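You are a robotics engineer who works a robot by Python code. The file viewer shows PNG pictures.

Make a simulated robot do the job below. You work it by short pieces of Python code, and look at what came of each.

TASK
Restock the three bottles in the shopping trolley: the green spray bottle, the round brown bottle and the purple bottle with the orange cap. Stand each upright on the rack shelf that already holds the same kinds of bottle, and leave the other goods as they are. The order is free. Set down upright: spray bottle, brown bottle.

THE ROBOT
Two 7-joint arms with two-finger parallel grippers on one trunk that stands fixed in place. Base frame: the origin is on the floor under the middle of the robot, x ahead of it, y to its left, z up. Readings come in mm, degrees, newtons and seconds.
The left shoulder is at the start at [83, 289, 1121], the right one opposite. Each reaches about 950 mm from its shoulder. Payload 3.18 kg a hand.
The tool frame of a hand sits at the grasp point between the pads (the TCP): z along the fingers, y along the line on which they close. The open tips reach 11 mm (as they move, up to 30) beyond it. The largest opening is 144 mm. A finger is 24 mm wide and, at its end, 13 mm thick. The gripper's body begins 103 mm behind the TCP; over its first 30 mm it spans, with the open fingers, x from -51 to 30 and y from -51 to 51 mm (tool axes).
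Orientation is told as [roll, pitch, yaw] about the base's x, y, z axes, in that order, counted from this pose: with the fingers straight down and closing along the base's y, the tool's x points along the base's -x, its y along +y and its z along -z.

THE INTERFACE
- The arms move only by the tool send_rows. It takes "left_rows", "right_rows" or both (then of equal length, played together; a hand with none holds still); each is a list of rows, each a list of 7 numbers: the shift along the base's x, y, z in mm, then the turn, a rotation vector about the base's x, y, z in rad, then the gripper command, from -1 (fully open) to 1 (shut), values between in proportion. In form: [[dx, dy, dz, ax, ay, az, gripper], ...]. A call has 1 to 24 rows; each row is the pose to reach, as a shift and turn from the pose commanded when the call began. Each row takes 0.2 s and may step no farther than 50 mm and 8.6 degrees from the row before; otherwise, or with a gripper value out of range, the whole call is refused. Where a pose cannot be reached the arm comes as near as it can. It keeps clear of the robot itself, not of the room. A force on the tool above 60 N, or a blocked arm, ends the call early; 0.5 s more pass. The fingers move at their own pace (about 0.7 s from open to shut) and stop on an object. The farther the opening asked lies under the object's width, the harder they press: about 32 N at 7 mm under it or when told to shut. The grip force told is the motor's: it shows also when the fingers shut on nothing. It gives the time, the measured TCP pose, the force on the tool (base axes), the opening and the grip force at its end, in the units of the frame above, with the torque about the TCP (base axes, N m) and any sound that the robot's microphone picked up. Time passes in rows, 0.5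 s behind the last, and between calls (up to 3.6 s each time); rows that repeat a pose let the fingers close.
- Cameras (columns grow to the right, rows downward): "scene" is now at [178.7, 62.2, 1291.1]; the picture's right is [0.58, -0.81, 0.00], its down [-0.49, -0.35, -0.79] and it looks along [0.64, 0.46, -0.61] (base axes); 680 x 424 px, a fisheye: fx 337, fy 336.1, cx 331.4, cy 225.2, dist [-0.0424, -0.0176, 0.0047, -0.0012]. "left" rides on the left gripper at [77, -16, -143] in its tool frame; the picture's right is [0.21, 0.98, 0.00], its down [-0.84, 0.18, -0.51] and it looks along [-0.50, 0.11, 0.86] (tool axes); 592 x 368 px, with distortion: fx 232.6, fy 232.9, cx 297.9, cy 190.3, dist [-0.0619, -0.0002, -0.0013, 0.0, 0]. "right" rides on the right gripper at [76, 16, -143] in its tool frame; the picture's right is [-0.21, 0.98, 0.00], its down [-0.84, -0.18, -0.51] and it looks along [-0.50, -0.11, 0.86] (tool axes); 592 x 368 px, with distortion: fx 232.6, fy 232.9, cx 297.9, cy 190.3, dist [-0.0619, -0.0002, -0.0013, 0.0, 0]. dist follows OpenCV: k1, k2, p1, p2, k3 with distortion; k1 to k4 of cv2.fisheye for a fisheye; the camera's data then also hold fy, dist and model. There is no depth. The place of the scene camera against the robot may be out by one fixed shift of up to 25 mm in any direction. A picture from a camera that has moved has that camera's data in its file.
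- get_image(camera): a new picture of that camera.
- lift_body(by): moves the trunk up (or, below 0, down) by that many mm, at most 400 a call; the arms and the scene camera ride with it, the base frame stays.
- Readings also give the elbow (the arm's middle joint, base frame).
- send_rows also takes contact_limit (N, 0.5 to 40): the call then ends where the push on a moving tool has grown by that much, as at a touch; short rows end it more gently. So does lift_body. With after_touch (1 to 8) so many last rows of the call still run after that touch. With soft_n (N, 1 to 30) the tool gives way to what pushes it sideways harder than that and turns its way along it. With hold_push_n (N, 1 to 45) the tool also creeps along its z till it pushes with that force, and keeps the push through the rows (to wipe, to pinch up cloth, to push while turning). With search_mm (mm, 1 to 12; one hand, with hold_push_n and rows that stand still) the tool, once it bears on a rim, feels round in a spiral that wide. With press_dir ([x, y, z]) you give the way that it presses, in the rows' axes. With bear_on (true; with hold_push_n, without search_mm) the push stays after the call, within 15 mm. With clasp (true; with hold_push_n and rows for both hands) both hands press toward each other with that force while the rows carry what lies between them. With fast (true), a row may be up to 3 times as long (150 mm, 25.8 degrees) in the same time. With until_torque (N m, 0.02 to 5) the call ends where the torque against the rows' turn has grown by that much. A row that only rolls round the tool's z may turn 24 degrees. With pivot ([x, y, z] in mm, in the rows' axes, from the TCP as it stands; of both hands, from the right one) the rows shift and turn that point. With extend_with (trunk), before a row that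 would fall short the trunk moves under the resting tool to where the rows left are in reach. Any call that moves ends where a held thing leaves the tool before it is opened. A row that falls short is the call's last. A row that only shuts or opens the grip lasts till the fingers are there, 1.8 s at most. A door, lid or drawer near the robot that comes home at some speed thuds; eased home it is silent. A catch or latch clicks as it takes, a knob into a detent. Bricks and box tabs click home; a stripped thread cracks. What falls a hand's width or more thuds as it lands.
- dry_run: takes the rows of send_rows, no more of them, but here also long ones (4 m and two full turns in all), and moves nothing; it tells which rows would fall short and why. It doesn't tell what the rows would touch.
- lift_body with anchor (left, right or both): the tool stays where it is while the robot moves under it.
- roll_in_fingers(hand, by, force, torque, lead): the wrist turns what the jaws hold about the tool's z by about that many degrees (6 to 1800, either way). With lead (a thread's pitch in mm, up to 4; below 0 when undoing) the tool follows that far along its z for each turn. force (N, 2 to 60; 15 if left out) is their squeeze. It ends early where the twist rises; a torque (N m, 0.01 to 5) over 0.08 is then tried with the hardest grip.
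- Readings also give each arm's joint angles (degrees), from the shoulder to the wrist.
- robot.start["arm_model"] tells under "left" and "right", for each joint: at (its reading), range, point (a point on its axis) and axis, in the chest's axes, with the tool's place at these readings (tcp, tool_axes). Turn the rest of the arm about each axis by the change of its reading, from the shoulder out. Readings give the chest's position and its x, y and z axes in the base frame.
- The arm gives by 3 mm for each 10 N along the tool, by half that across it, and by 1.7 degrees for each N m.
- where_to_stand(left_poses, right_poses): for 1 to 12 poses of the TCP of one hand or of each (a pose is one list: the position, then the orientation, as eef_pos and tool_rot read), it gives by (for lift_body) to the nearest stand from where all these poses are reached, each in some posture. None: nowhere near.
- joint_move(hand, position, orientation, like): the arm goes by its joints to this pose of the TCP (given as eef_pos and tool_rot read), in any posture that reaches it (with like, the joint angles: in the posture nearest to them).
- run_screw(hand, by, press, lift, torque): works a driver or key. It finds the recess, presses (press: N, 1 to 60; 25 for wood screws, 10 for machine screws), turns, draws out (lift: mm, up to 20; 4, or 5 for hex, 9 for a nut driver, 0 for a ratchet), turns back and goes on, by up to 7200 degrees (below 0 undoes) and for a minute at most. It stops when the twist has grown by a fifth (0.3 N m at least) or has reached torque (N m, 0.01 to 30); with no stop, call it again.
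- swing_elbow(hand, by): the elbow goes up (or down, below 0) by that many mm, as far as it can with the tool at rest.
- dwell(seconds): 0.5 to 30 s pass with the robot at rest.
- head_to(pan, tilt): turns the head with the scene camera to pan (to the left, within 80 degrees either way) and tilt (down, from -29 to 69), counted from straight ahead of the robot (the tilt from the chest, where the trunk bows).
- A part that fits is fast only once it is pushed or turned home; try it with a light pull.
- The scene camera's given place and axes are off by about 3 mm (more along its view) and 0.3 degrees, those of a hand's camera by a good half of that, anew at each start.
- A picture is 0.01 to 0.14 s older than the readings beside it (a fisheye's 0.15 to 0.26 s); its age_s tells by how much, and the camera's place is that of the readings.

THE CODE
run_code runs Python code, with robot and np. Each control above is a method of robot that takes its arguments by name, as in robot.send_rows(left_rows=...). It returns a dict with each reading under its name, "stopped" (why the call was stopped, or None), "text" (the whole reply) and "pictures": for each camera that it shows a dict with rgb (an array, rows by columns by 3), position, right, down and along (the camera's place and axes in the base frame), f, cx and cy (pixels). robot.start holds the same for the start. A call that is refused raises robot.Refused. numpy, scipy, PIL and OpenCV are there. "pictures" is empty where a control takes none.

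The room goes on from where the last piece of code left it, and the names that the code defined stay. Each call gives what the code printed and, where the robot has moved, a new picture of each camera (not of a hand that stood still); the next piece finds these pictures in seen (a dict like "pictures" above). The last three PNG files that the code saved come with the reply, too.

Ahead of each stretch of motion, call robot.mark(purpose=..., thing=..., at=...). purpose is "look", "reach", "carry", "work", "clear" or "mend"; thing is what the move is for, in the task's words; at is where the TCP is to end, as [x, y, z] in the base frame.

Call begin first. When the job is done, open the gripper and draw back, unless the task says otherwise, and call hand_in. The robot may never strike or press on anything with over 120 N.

Request:
begin()

```text
The code runs in /workdir/runs/start0.
time: 0.0
left_eef_pos: [405.8, 459.6, 1279.2]
left_tool_rot: [-0.1, -0.1, 0.0]
left_wrist_force: [-0.1, -0.1, -0.6]
left_moment: [0.0, 0.02, -0.01]
left_finger_gap: 143.9
left_gripper_force: 0.1
left_joint angles: [13.2, 142.5, 15.6, 87.5, -85.2, 133.4, 141.8]
left_elbow: [91.6, 503.6, 1420.6]
right_eef_pos: [339.5, 50.4, 1357.3]
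right_tool_rot: [-0.1, 0.0, 0.0]
right_wrist_force: [-0.6, 1.2, 0.1]
right_moment: [0.0, 0.01, 0.02]
right_finger_gap: 143.7
right_gripper_force: 0.0
right_joint angles: [164.5, -4.6, -95.8, 56.6, -88.7, 150.5, -169.8]
right_elbow: [235.4, -226.5, 1443.5]
trunk travel left (down, up): [-204.0, 165.0]
chest position: [63.6, 0.0, 1125.1]
chest axes: [[0.9873, 0.0, -0.1588], [0.0, 1.0, 0.0], [0.1588, 0.0, 0.9873]]
head pan, tilt: [35.7, 37.4]
at 0 s; pictures: scene, right, left
```

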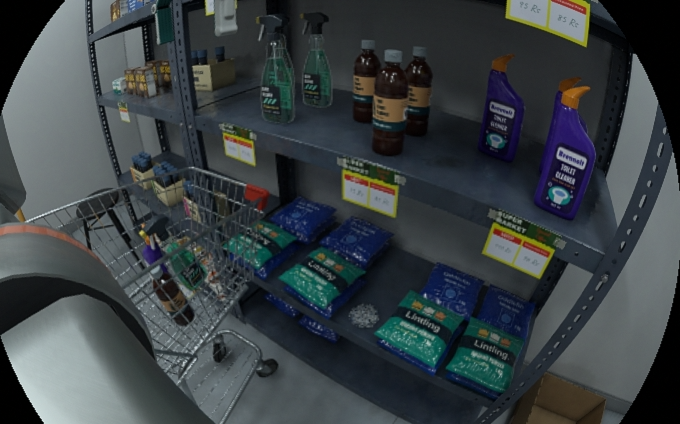

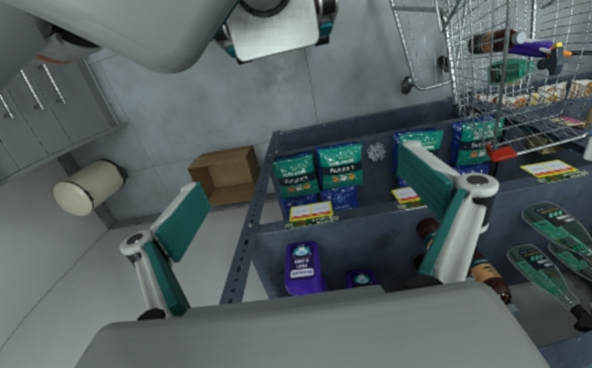

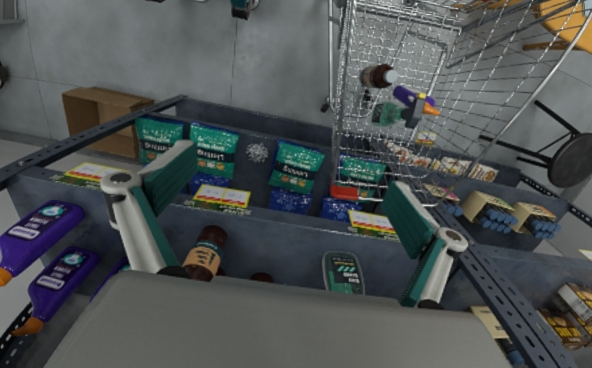

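```python
import cv2, json
from PIL import Image
print(robot.start.keys())
for k,v in robot.start['pictures'].items():
    print(k,{a:b for a,b in v.items() if a!='rgb'})
print(robot.start['arm_model'])
print(robot.start['text'])
def save(p,name,s=2,box=None):
    im=p['rgb'] if isinstance(p,dict) else p
    if box: im=im[box[1]:box[3],box[0]:box[2]]
    im=cv2.resize(im,None,fx=s,fy=s,interpolation=cv2.INTER_CUBIC)
    Image.fromarray(im).save(name)
P0=robot.start['pictures']
save(P0['scene'],'s.png',2.5);save(P0['left'],'l.png',2.5);save(P0['right'],'r.png',2.5)
```

```text
dict_keys(['stopped', 'text', 'time', 'left_eef_pos', 'left_tool_rot', 'left_wrist_force', 'left_moment', 'left_finger_gap', 'left_gripper_force', 'left_joint angles', 'left_elbow', 'right_eef_pos', 'right_tool_rot', 'right_wrist_force', 'right_moment', 'right_finger_gap', 'right_gripper_force', 'right_joint angles', 'right_elbow', 'trunk travel left (down, up)', 'chest position', 'chest axes', 'head pan, tilt', 'pictures', 'arm_model'])
scene {'position': array([ 178.7,   62.2, 1291.1]), 'right': array([ 0.5839, -0.8118,  0.    ]), 'down': array([-0.4933, -0.3549, -0.7942]), 'along': array([ 0.6447,  0.4637, -0.6077]), 'f': 337.0, 'cx': 331.4, 'cy': 225.2, 'fy': 336.1, 'dist': array([-0.0424, -0.0176,  0.0047, -0.0012]), 'model': 'fisheye', 'age_s': 0.218}
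right {'position': array([ 263.1,   67.6, 1498.8]), 'right': array([ 2.086e-01,  9.780e-01, -6.000e-04]), 'down': array([ 0.8432, -0.1795,  0.5068]), 'along': array([ 0.4956, -0.1061, -0.862 ]), 'f': 232.6, 'cx': 297.9, 'cy': 190.3, 'fy': 232.9, 'dist': array([-0.0619, -0.0002, -0.0013,  0.    ,  0.    ]), 'model': 'radial', 'age_s': 0.049}
left {'position': array([ 329.8,  443.7, 1421.7]), 'right': array([-0.2084,  0.9781, -0.0015]), 'down': array([0.8425, 0.1803, 0.5076]), 'along': array([ 0.4968,  0.1045, -0.8616]), 'f': 232.6, 'cx': 297.9, 'cy': 190.3, 'fy': 232.9, 'dist': array([-0.0619, -0.0002, -0.0013,  0.    ,  0.    ]), 'model': 'radial', 'age_s': 0.032}
{'left': {'at': [13.22, 142.52, 15.55, 87.5, -85.17, 133.45, 141.84], 'range': [[-66.0, 170.0], [-23.0, 147.0], [-147.0, 147.0], [2.0, 144.0], [-164.0, 164.0], [-164.0, 164.0], [-172.0, 172.0]], 'point': [[20.0, 215.6, 0.0], [20.0, 288.6, 0.0], [0.2, 355.0, 84.4], [-17.9, 503.4, 293.0], [71.1, 502.7, 361.0], [274.8, 460.2, 455.3], [283.6, 460.2, 401.0]], 'axis': [[0.0, -1.0, 0.0], [0.9735, 0.0, 0.2287], [0.1815, -0.6085, -0.7725], [0.3951, 0.7645, -0.5094], [-0.8918, 0.186, -0.4125], [-0.6076, 0.6813, 0.4082], [-0.1588, 0.001, 0.9873]], 'slides': [False, False, False, False, False, False, False], 'tcp': [314.7, 460.0, 207.5], 'tool_axes': [[-0.9873, -0.0001, -0.1588], [0.0001, 1.0, -0.001], [0.1588, -0.001, -0.9873]]}, 'right': {'at': [164.5, -4.62, -95.76, 56.64, -88.66, 150.49, -169.84], 'range': [[-66.0, 170.0], [-23.0, 147.0], [-147.0, 147.0], [2.0, 144.0], [-164.0, 164.0], [-164.0, 164.0], [-172.0, 172.0]], 'point': [[20.0, -215.6, 0.0], [20.0, -288.6, 0.0], [49.1, -279.8, 104.9], [119.3, -228.2, 346.4], [147.5, -149.4, 420.7], [195.3, 50.0, 521.5], [204.1, 50.0, 467.2]], 'axis': [[0.0, -1.0, 0.0], [0.9636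, 0.0, -0.2672], [0.2664, 0.0806, 0.9605], [-0.9609, 0.1001, 0.2581], [0.2094, 0.8726, 0.4413], [-0.0715, 0.8523, -0.5181], [0.1588, 0.0, -0.9873]], 'slides': [False, False, False, False, False, False, False], 'tcp': [235.2, 50.0, 273.7], 'tool_axes': [[-0.9873, -0.0001, -0.1588], [-0.0001, 1.0, 0.0], [0.1588, 0.0, -0.9873]]}}
time: 0.0
left_eef_pos: [405.8, 459.6, 1279.2]
left_tool_rot: [-0.1, -0.1, 0.0]
left_wrist_force: [-0.1, -0.1, -0.6]
left_moment: [0.0, 0.02, -0.01]
left_finger_gap: 143.9
left_gripper_force: 0.1
left_joint angles: [13.2, 142.5, 15.6, 87.5, -85.2, 133.4, 141.8]
left_elbow: [91.6, 503.6, 1420.6]
right_eef_pos: [339.5, 50.4, 1357.3]
right_tool_rot: [-0.1, 0.0, 0.0]
right_wrist_force: [-0.6, 1.2, 0.1]
right_moment: [0.0, 0.01, 0.02]
right_finger_gap: 143.7
right_gripper_force: 0.0
right_joint angles: [164.5, -4.6, -95.8, 56.6, -88.7, 150.5, -169.8]
right_elbow: [235.4, -226.5, 1443.5]
trunk travel left (down, up): [-204.0, 165.0]
chest position: [63.6, 0.0, 1125.1]
chest axes: [[0.9873, 0.0, -0.1588], [0.0, 1.0, 0.0], [0.1588, 0.0, 0.9873]]
head pan, tilt: [35.7, 37.4]
at 0 s; pictures: s.png, l.png, r.png
```

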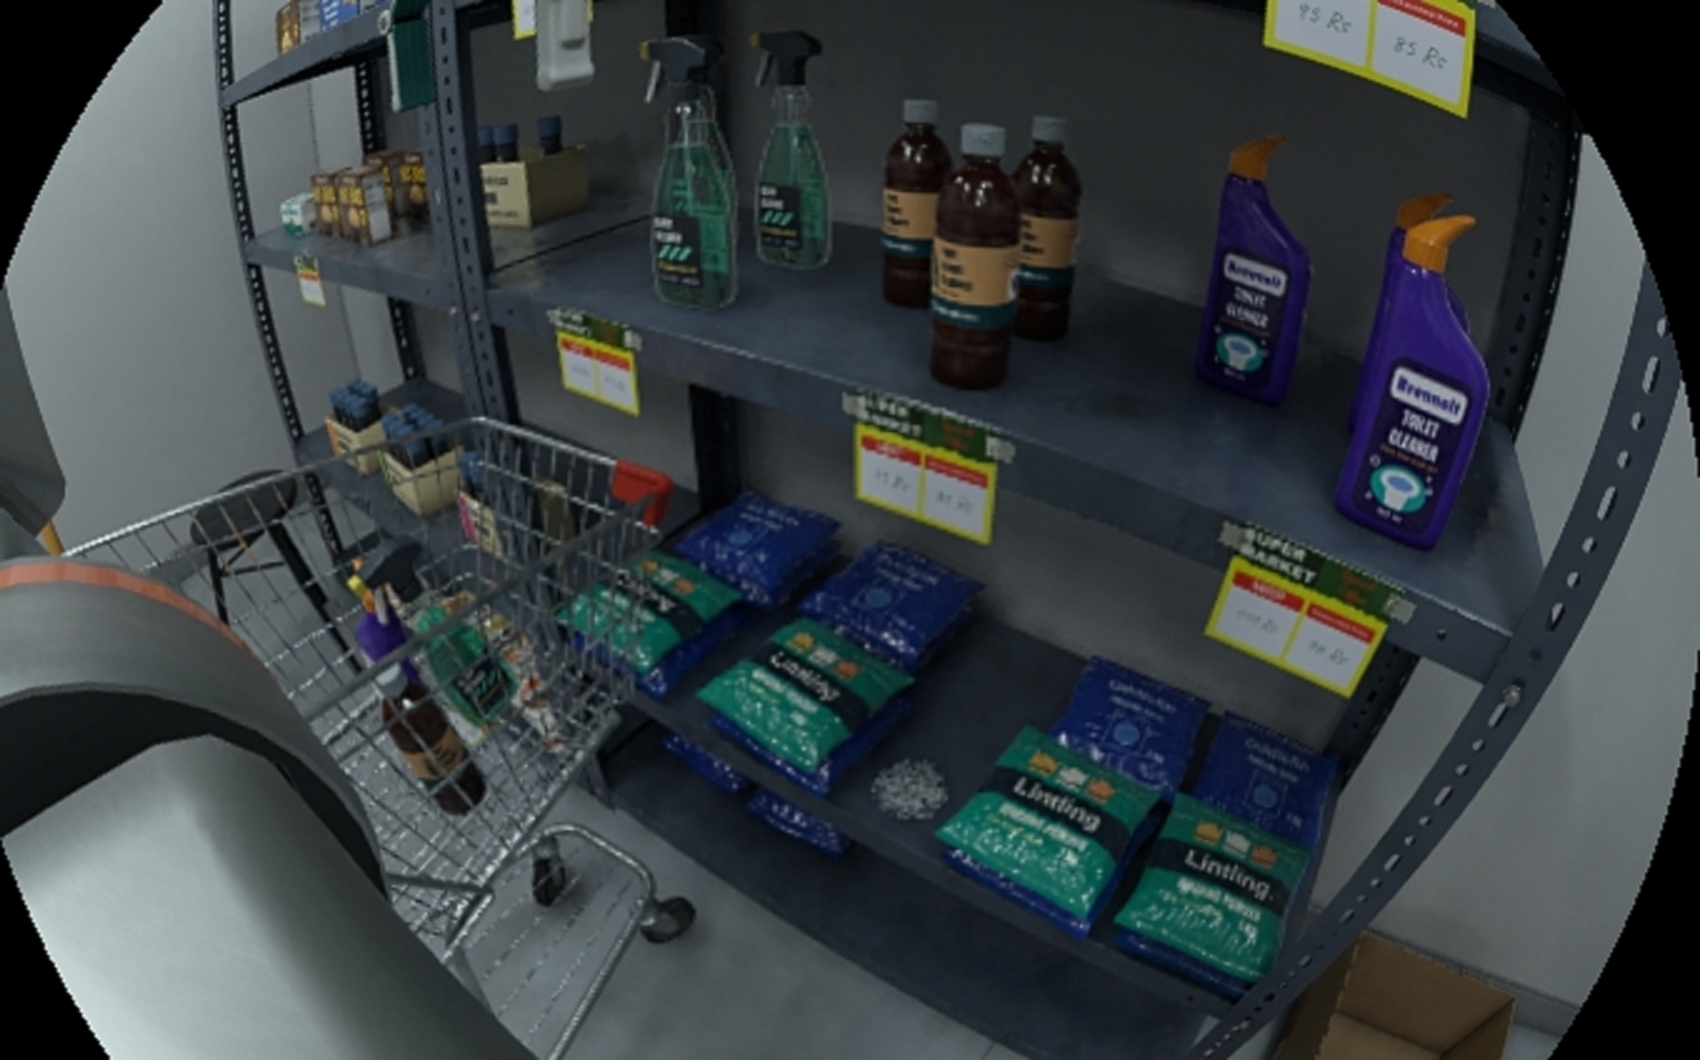

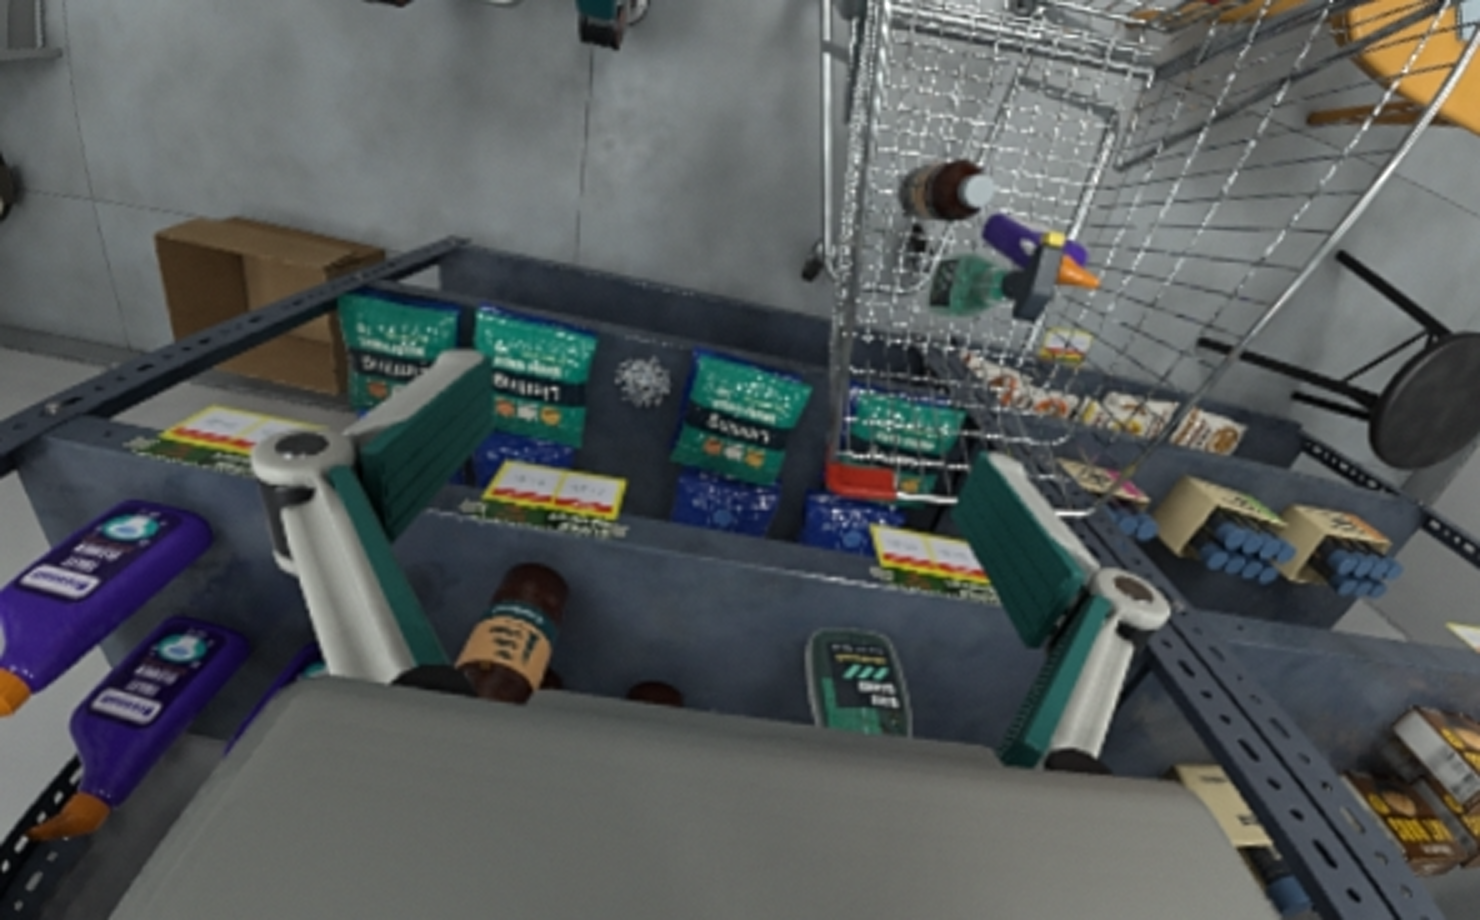

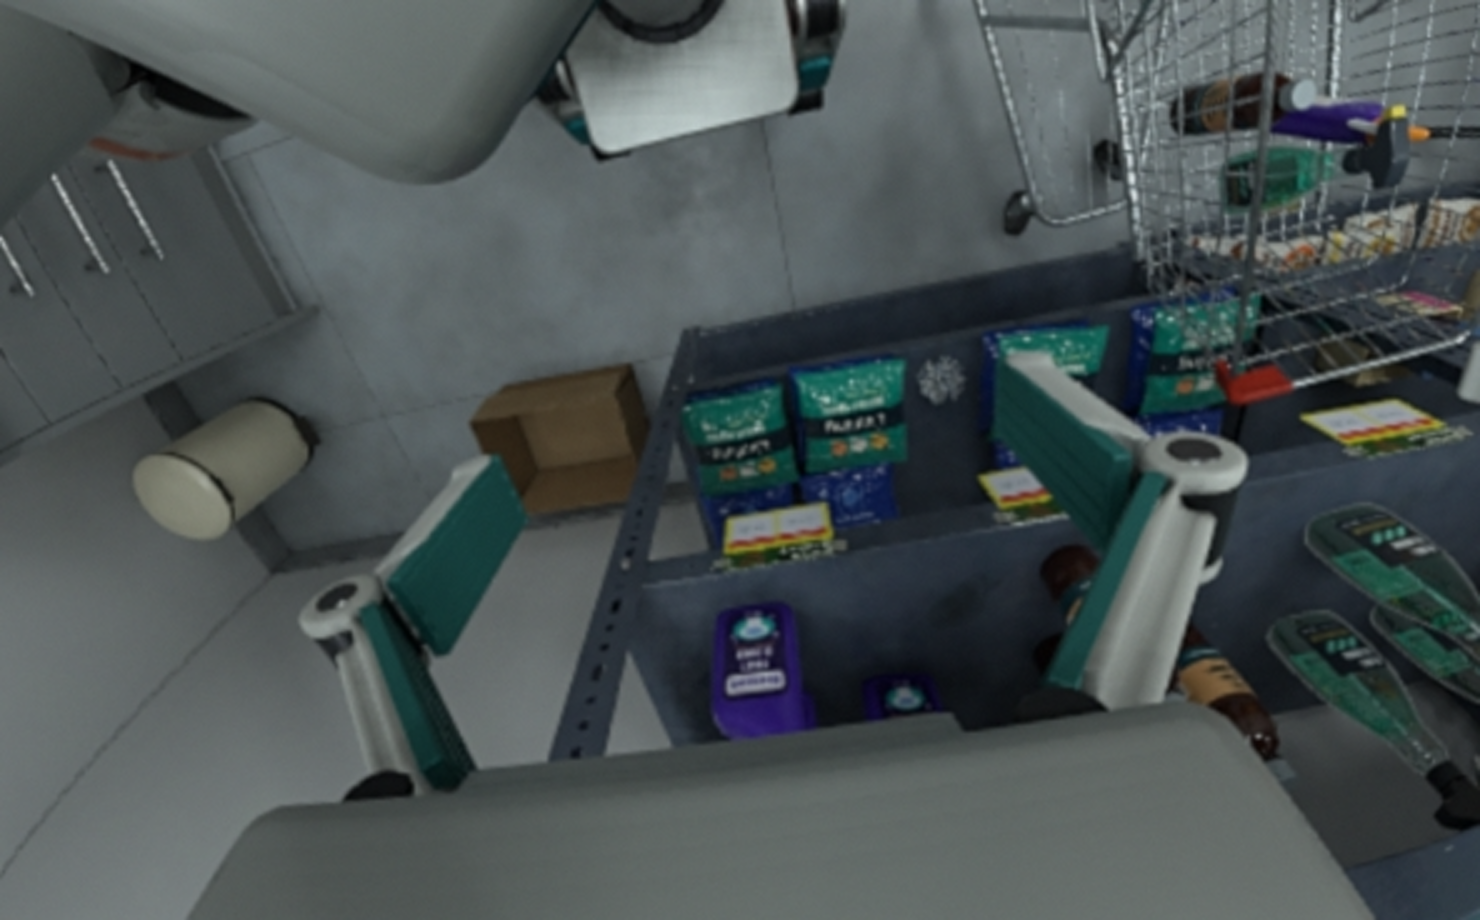

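```python
from scipy.spatial.transform import Rotation as Rot
np.set_printoptions(precision=1,suppress=True,linewidth=160)
def Kof(p): return np.array([[p['f'],0,p['cx']],[0,p['fy'],p['cy']],[0,0,1.]])
def Rof(p): return np.array([p['right'],p['down'],p['along']]).T
def ray(p,u,v):
    pt=np.array([[[u,v]]],float)
    if p['model']=='fisheye':
        x=(u-p['cx'])/p['f'];y=(v-p['cy'])/p['fy'];rd=np.hypot(x,y);k=p['dist'];t=rd
        for i in range(30):
            t=t-(t*(1+k[0]*t**2+k[1]*t**4+k[2]*t**6+k[3]*t**8)-rd)/(1+3*k[0]*t**2+5*k[1]*t**4+7*k[2]*t**6+9*k[3]*t**8)
        d=np.array([x/rd*np.sin(t),y/rd*np.sin(t),np.cos(t)])
    else:
        q=cv2.undistortPointsIter(pt,Kof(p),np.array(p['dist'],float),None,None,(cv2.TERM_CRITERIA_COUNT|cv2.TERM_CRITERIA_EPS,100,1e-9))[0,0]
        d=np.array([q[0],q[1],1.])
    d=Rof(p)@d
    return np.array(p['position'],float),d/np.linalg.norm(d)
def proj(p,X):
    X=np.atleast_2d(np.array(X,float));c=(X-p['position'])@Rof(p)
    if p['model']=='fisheye':
        r=np.hypot(c[:,0],c[:,1]);t=np.arctan2(r,c[:,2]);k=p['dist']
        td=t*(1+k[0]*t**2+k[1]*t**4+k[2]*t**6+k[3]*t**8)
        return np.c_[p['cx']+p['f']*td*c[:,0]/r,p['cy']+p['fy']*td*c[:,1]/r]
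    return cv2.projectPoints(c,np.zeros(3),np.zeros(3),Kof(p),np.array(p['dist'],float))[0][:,0]
def tri(*obs):
    A=np.zeros((3,3));b=np.zeros(3);rs=[]
    for p,u,v in obs:
        o,d=ray(p,u,v);M=np.eye(3)-np.outer(d,d);A+=M;b+=M@o;rs.append((o,M))
    X=np.linalg.solve(A,b)
    return X,np.array([np.linalg.norm(M@(X-o)) for o,M in rs])
def onz(p,u,v,z):
    o,d=ray(p,u,v);return o+d*(z-o[2])/d[2]
def onax(p,u,v,i,z):
    o,d=ray(p,u,v);return o+d*(z-o[i])/d[i]
def zoom(p,name,box,s=6,pts=None,gam=0.75,step=10):
    im=p['rgb'][box[1]:box[3],box[0]:box[2]]
    im=cv2.resize(im,None,fx=s,fy=s,interpolation=cv2.INTER_CUBIC)
    im=(255*(im/255.)**gam).astype(np.uint8).copy()
    for u in range((box[0]+step-1)//step*step,box[2],step):
        x=int((u-box[0]+.5)*s);cv2.line(im,(x,0),(x,8),(255,255,0),1);cv2.putText(im,str(u),(x-12,20),0,.38,(255,255,0),1)
    for v in range((box[1]+step-1)//step*step,box[3],step):
        y=int((v-box[1]+.5)*s);cv2.line(im,(0,y),(8,y),(255,255,0),1);cv2.putText(im,str(v),(10,y+4),0,.38,(255,255,0),1)
    if pts is not None:
        for u,v in proj(p,pts):
            if abs(u)<5000 and abs(v)<5000: cv2.circle(im,(int((u-box[0]+.5)*s),int((v-box[1]+.5)*s)),2,(255,0,0),-1)
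    Image.fromarray(im).save(name)
zoom(P0['scene'],'s.png',(110,160,290,340),6)
zoom(P0['left'],'l.png',(330,40,470,150),8)
zoom(P0['right'],'r.png',(452,10,592,110),8)
```

```text
at 0 s; pictures: s.png, l.png, r.png
```

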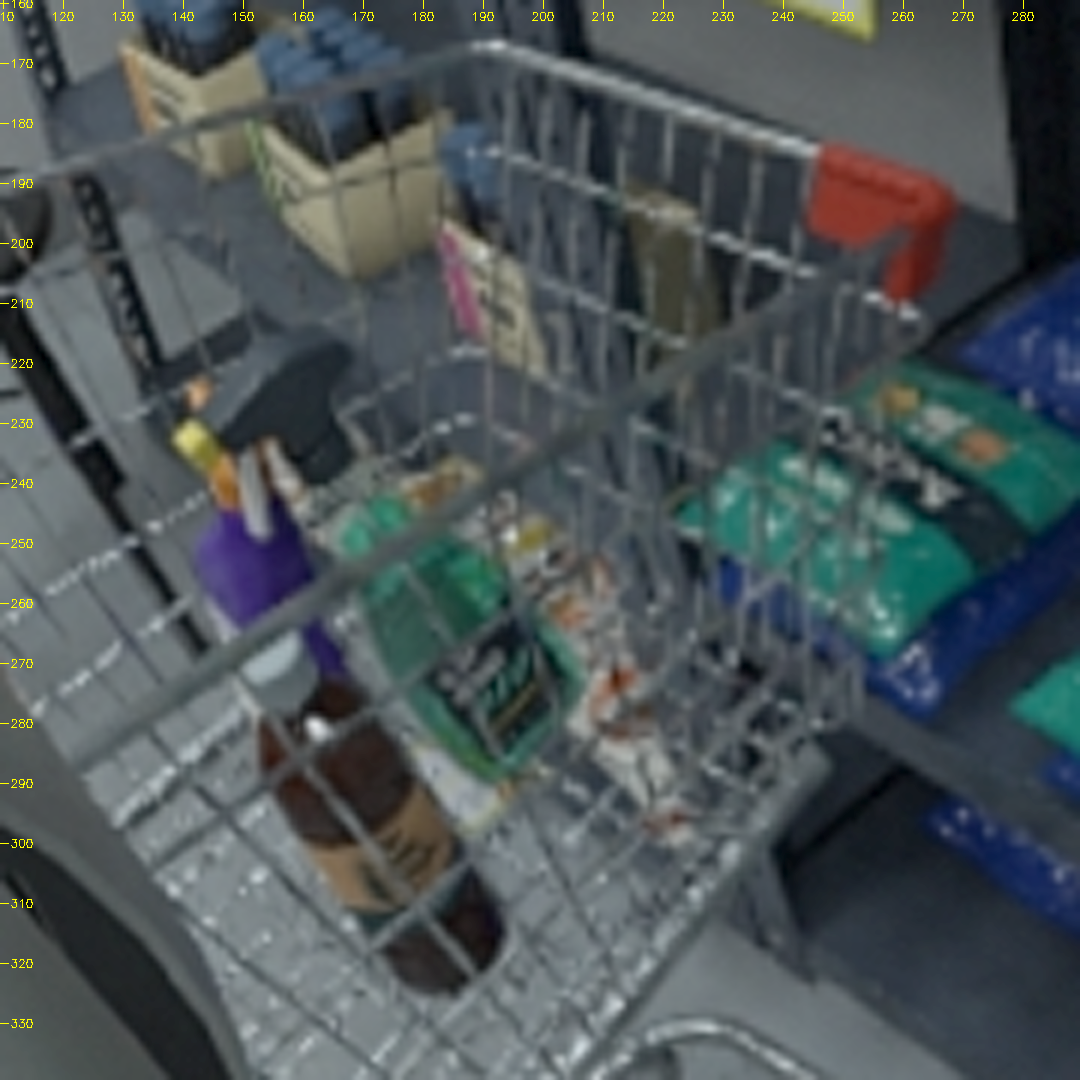

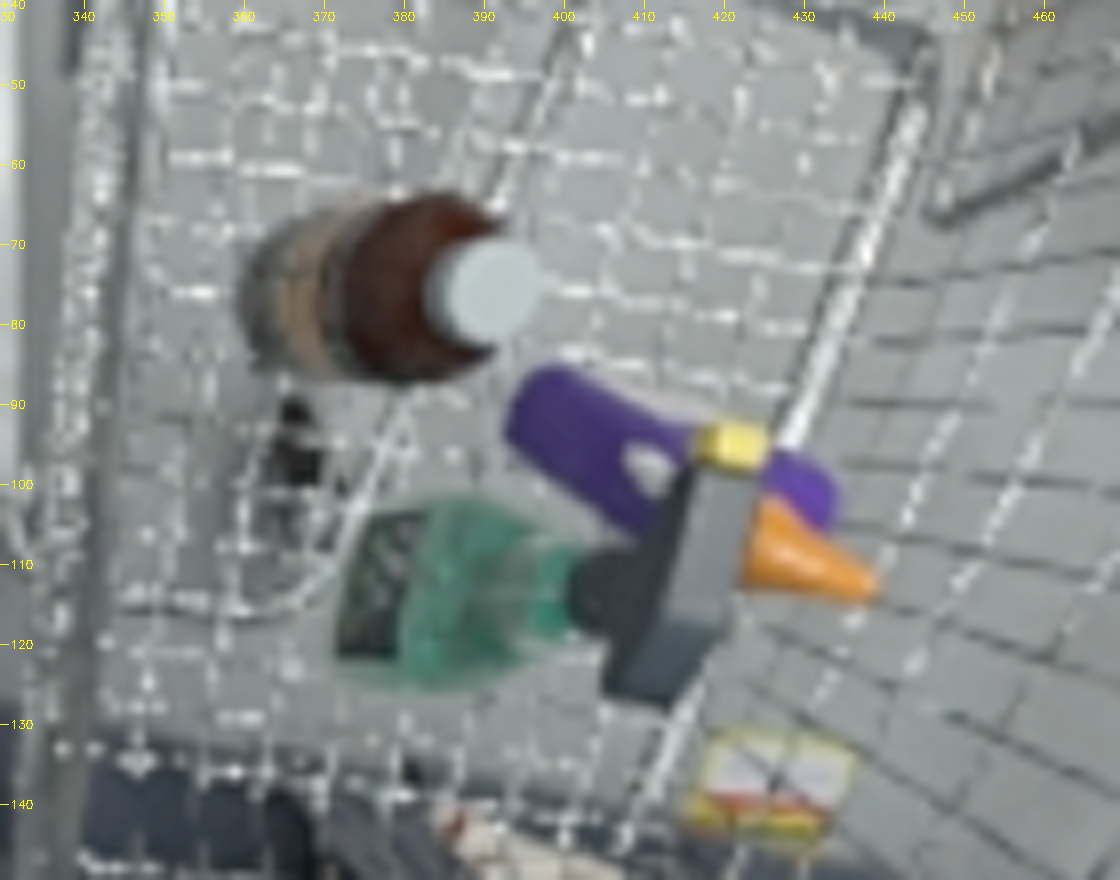

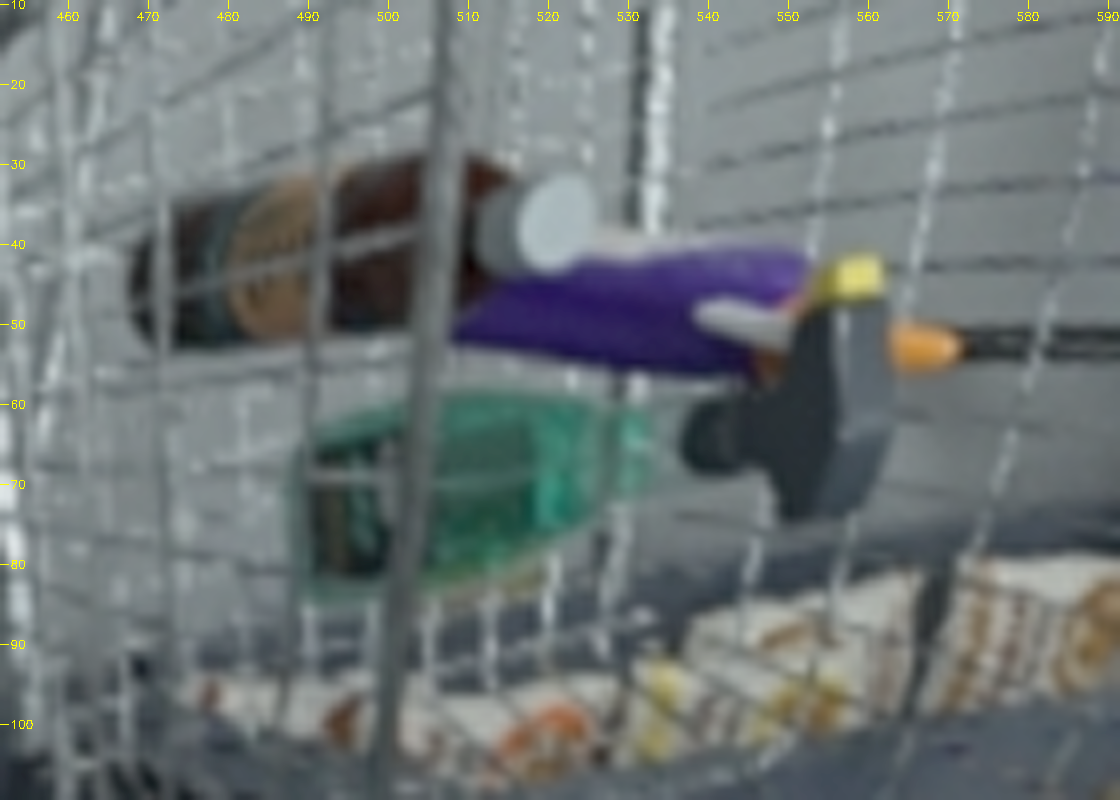

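```python
S,L,R=P0['scene'],P0['left'],P0['right']
def T3(n,s,l,r):
    o=[]
    if s:o.append((S,*s))
    if l:o.append((L,*l))
    if r:o.append((R,*r))
    print(n,*tri(*o), '| LR', tri((L,*l),(R,*r)) if l and r else '')
T3('brown cap top',(155,269),(391,76),(521,37.5))
T3('nozzle',(141.5,232.5),(421.5,94.5),(558.5,43.5))
T3('orange tip',(143,224),(439,113),(571,53))
T3('red corner',(266,192),(333,187),(489,148))
zoom(S,'s.png',(240,0,460,180),6)
zoom(S,'s2.png',(440,0,680,300),4)
zoom(L,'l.png',(0,150,400,350),4)
```

```text
brown cap top [326.3 673.5 798.3] [8.  3.8 4.3] | LR (array([322.7, 675.3, 798.8]), array([0.3, 0.3]))
nozzle [346.6 733.3 863.5] [7.7 3.6 4.2] | LR (array([343.2, 737. , 861. ]), array([0.4, 0.4]))
orange tip [378.7 812.7 833.6] [9.3 5.  4.3] | LR (array([374.7, 815.6, 833.3]), array([0.3, 0.3]))
red corner [623.2 592.6 863.1] [18.8 11.6 17. ] | LR (array([635.4, 615.6, 821.1]), array([6.9, 6.9]))
at 0 s; pictures: s.png, s2.png, l.png
```

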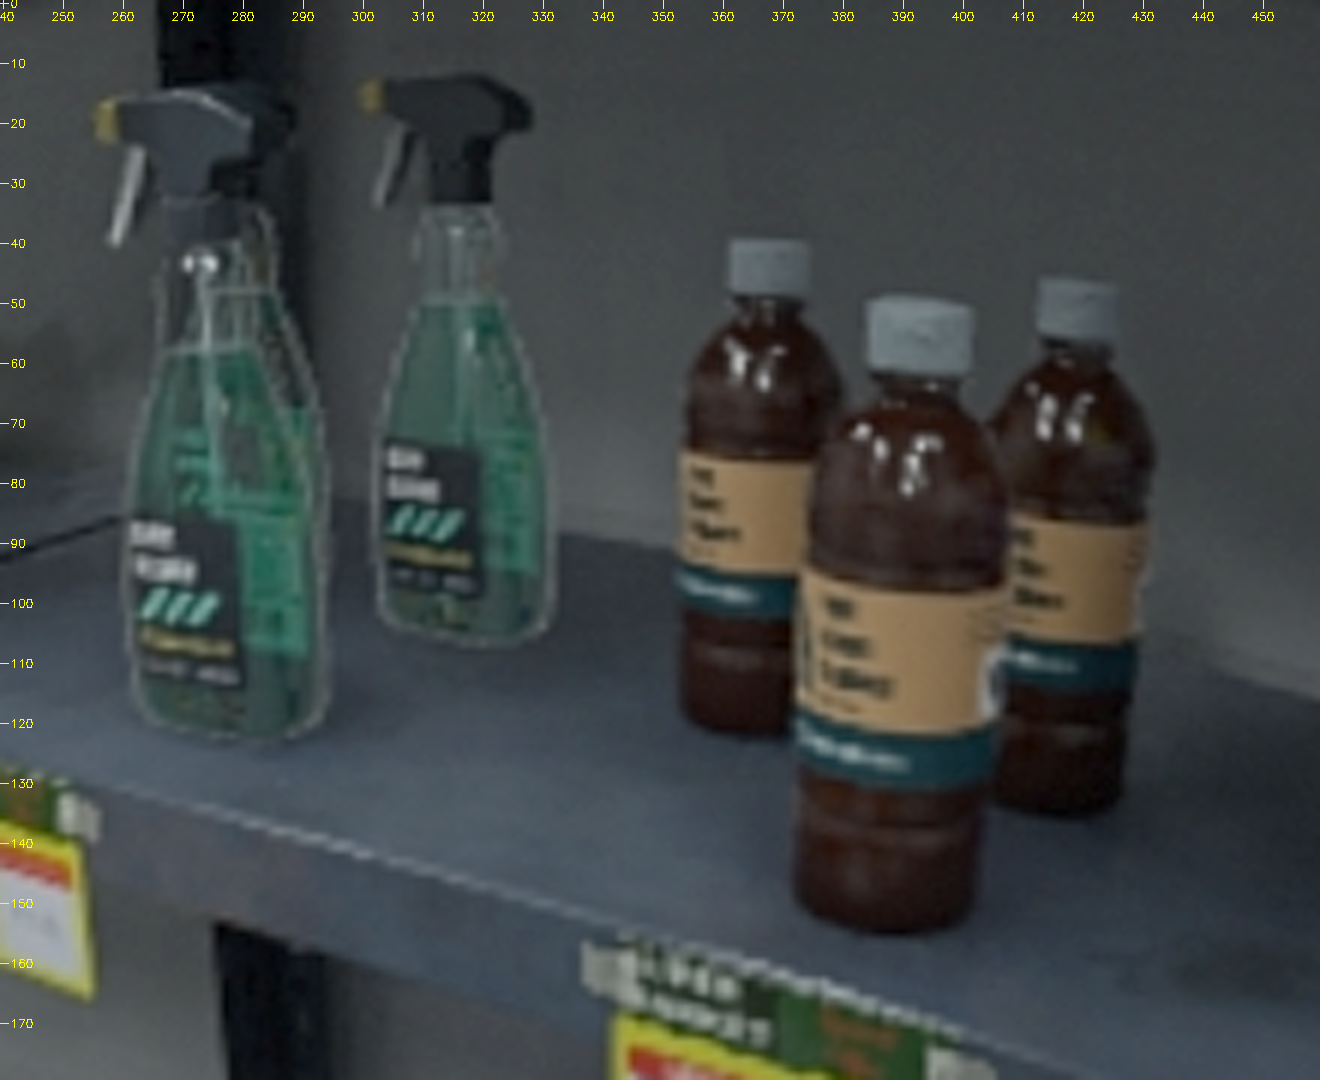

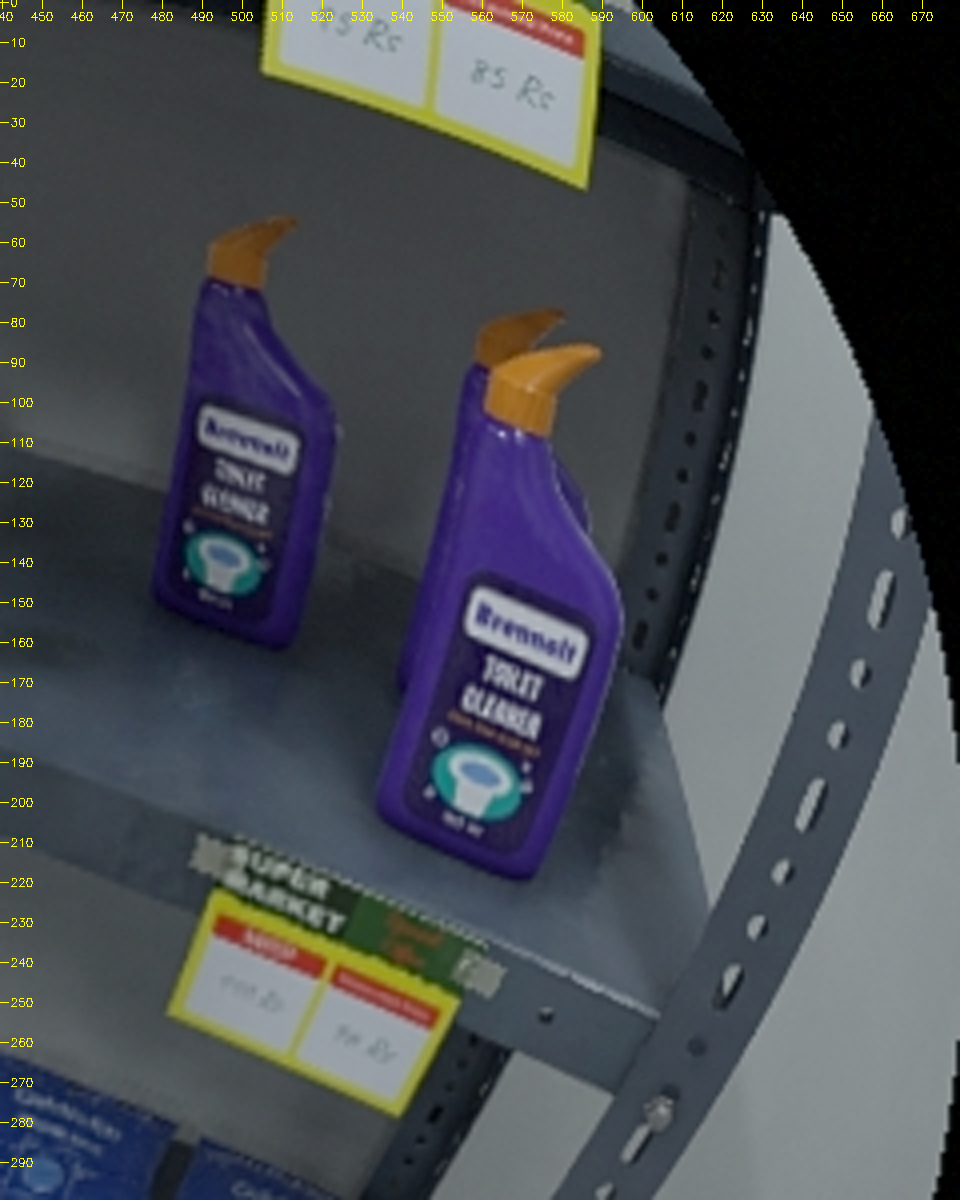

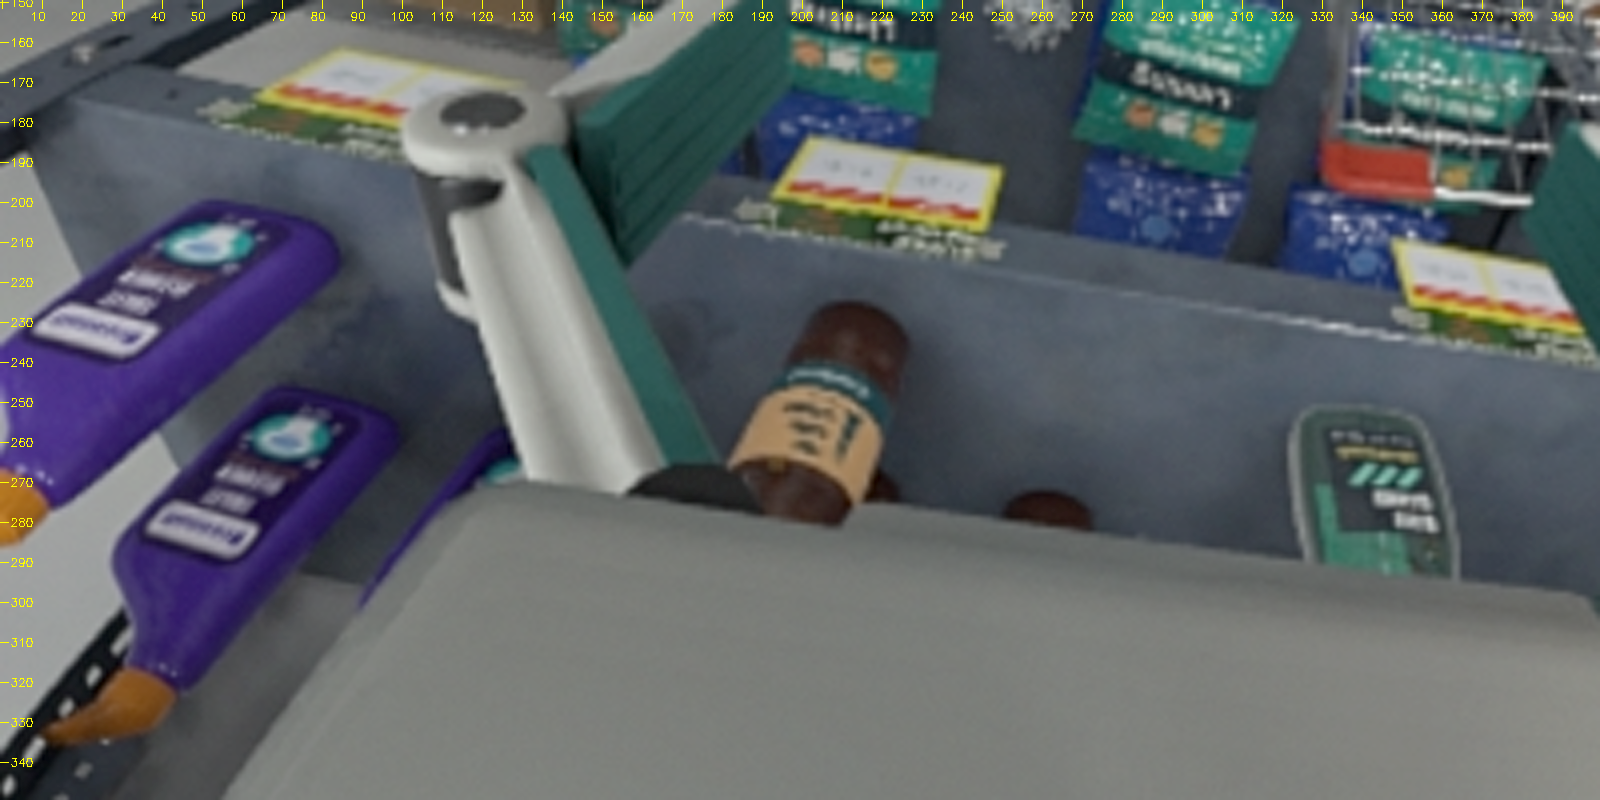

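```python
zoom(R,'r.png',(230,170,430,310),7)
zoom(R,'r2.png',(392,120,592,350),6)
zoom(L,'l.png',(320,0,592,260),4.5)
```

```text
at 0 s; pictures: r.png, r2.png, l.png
```

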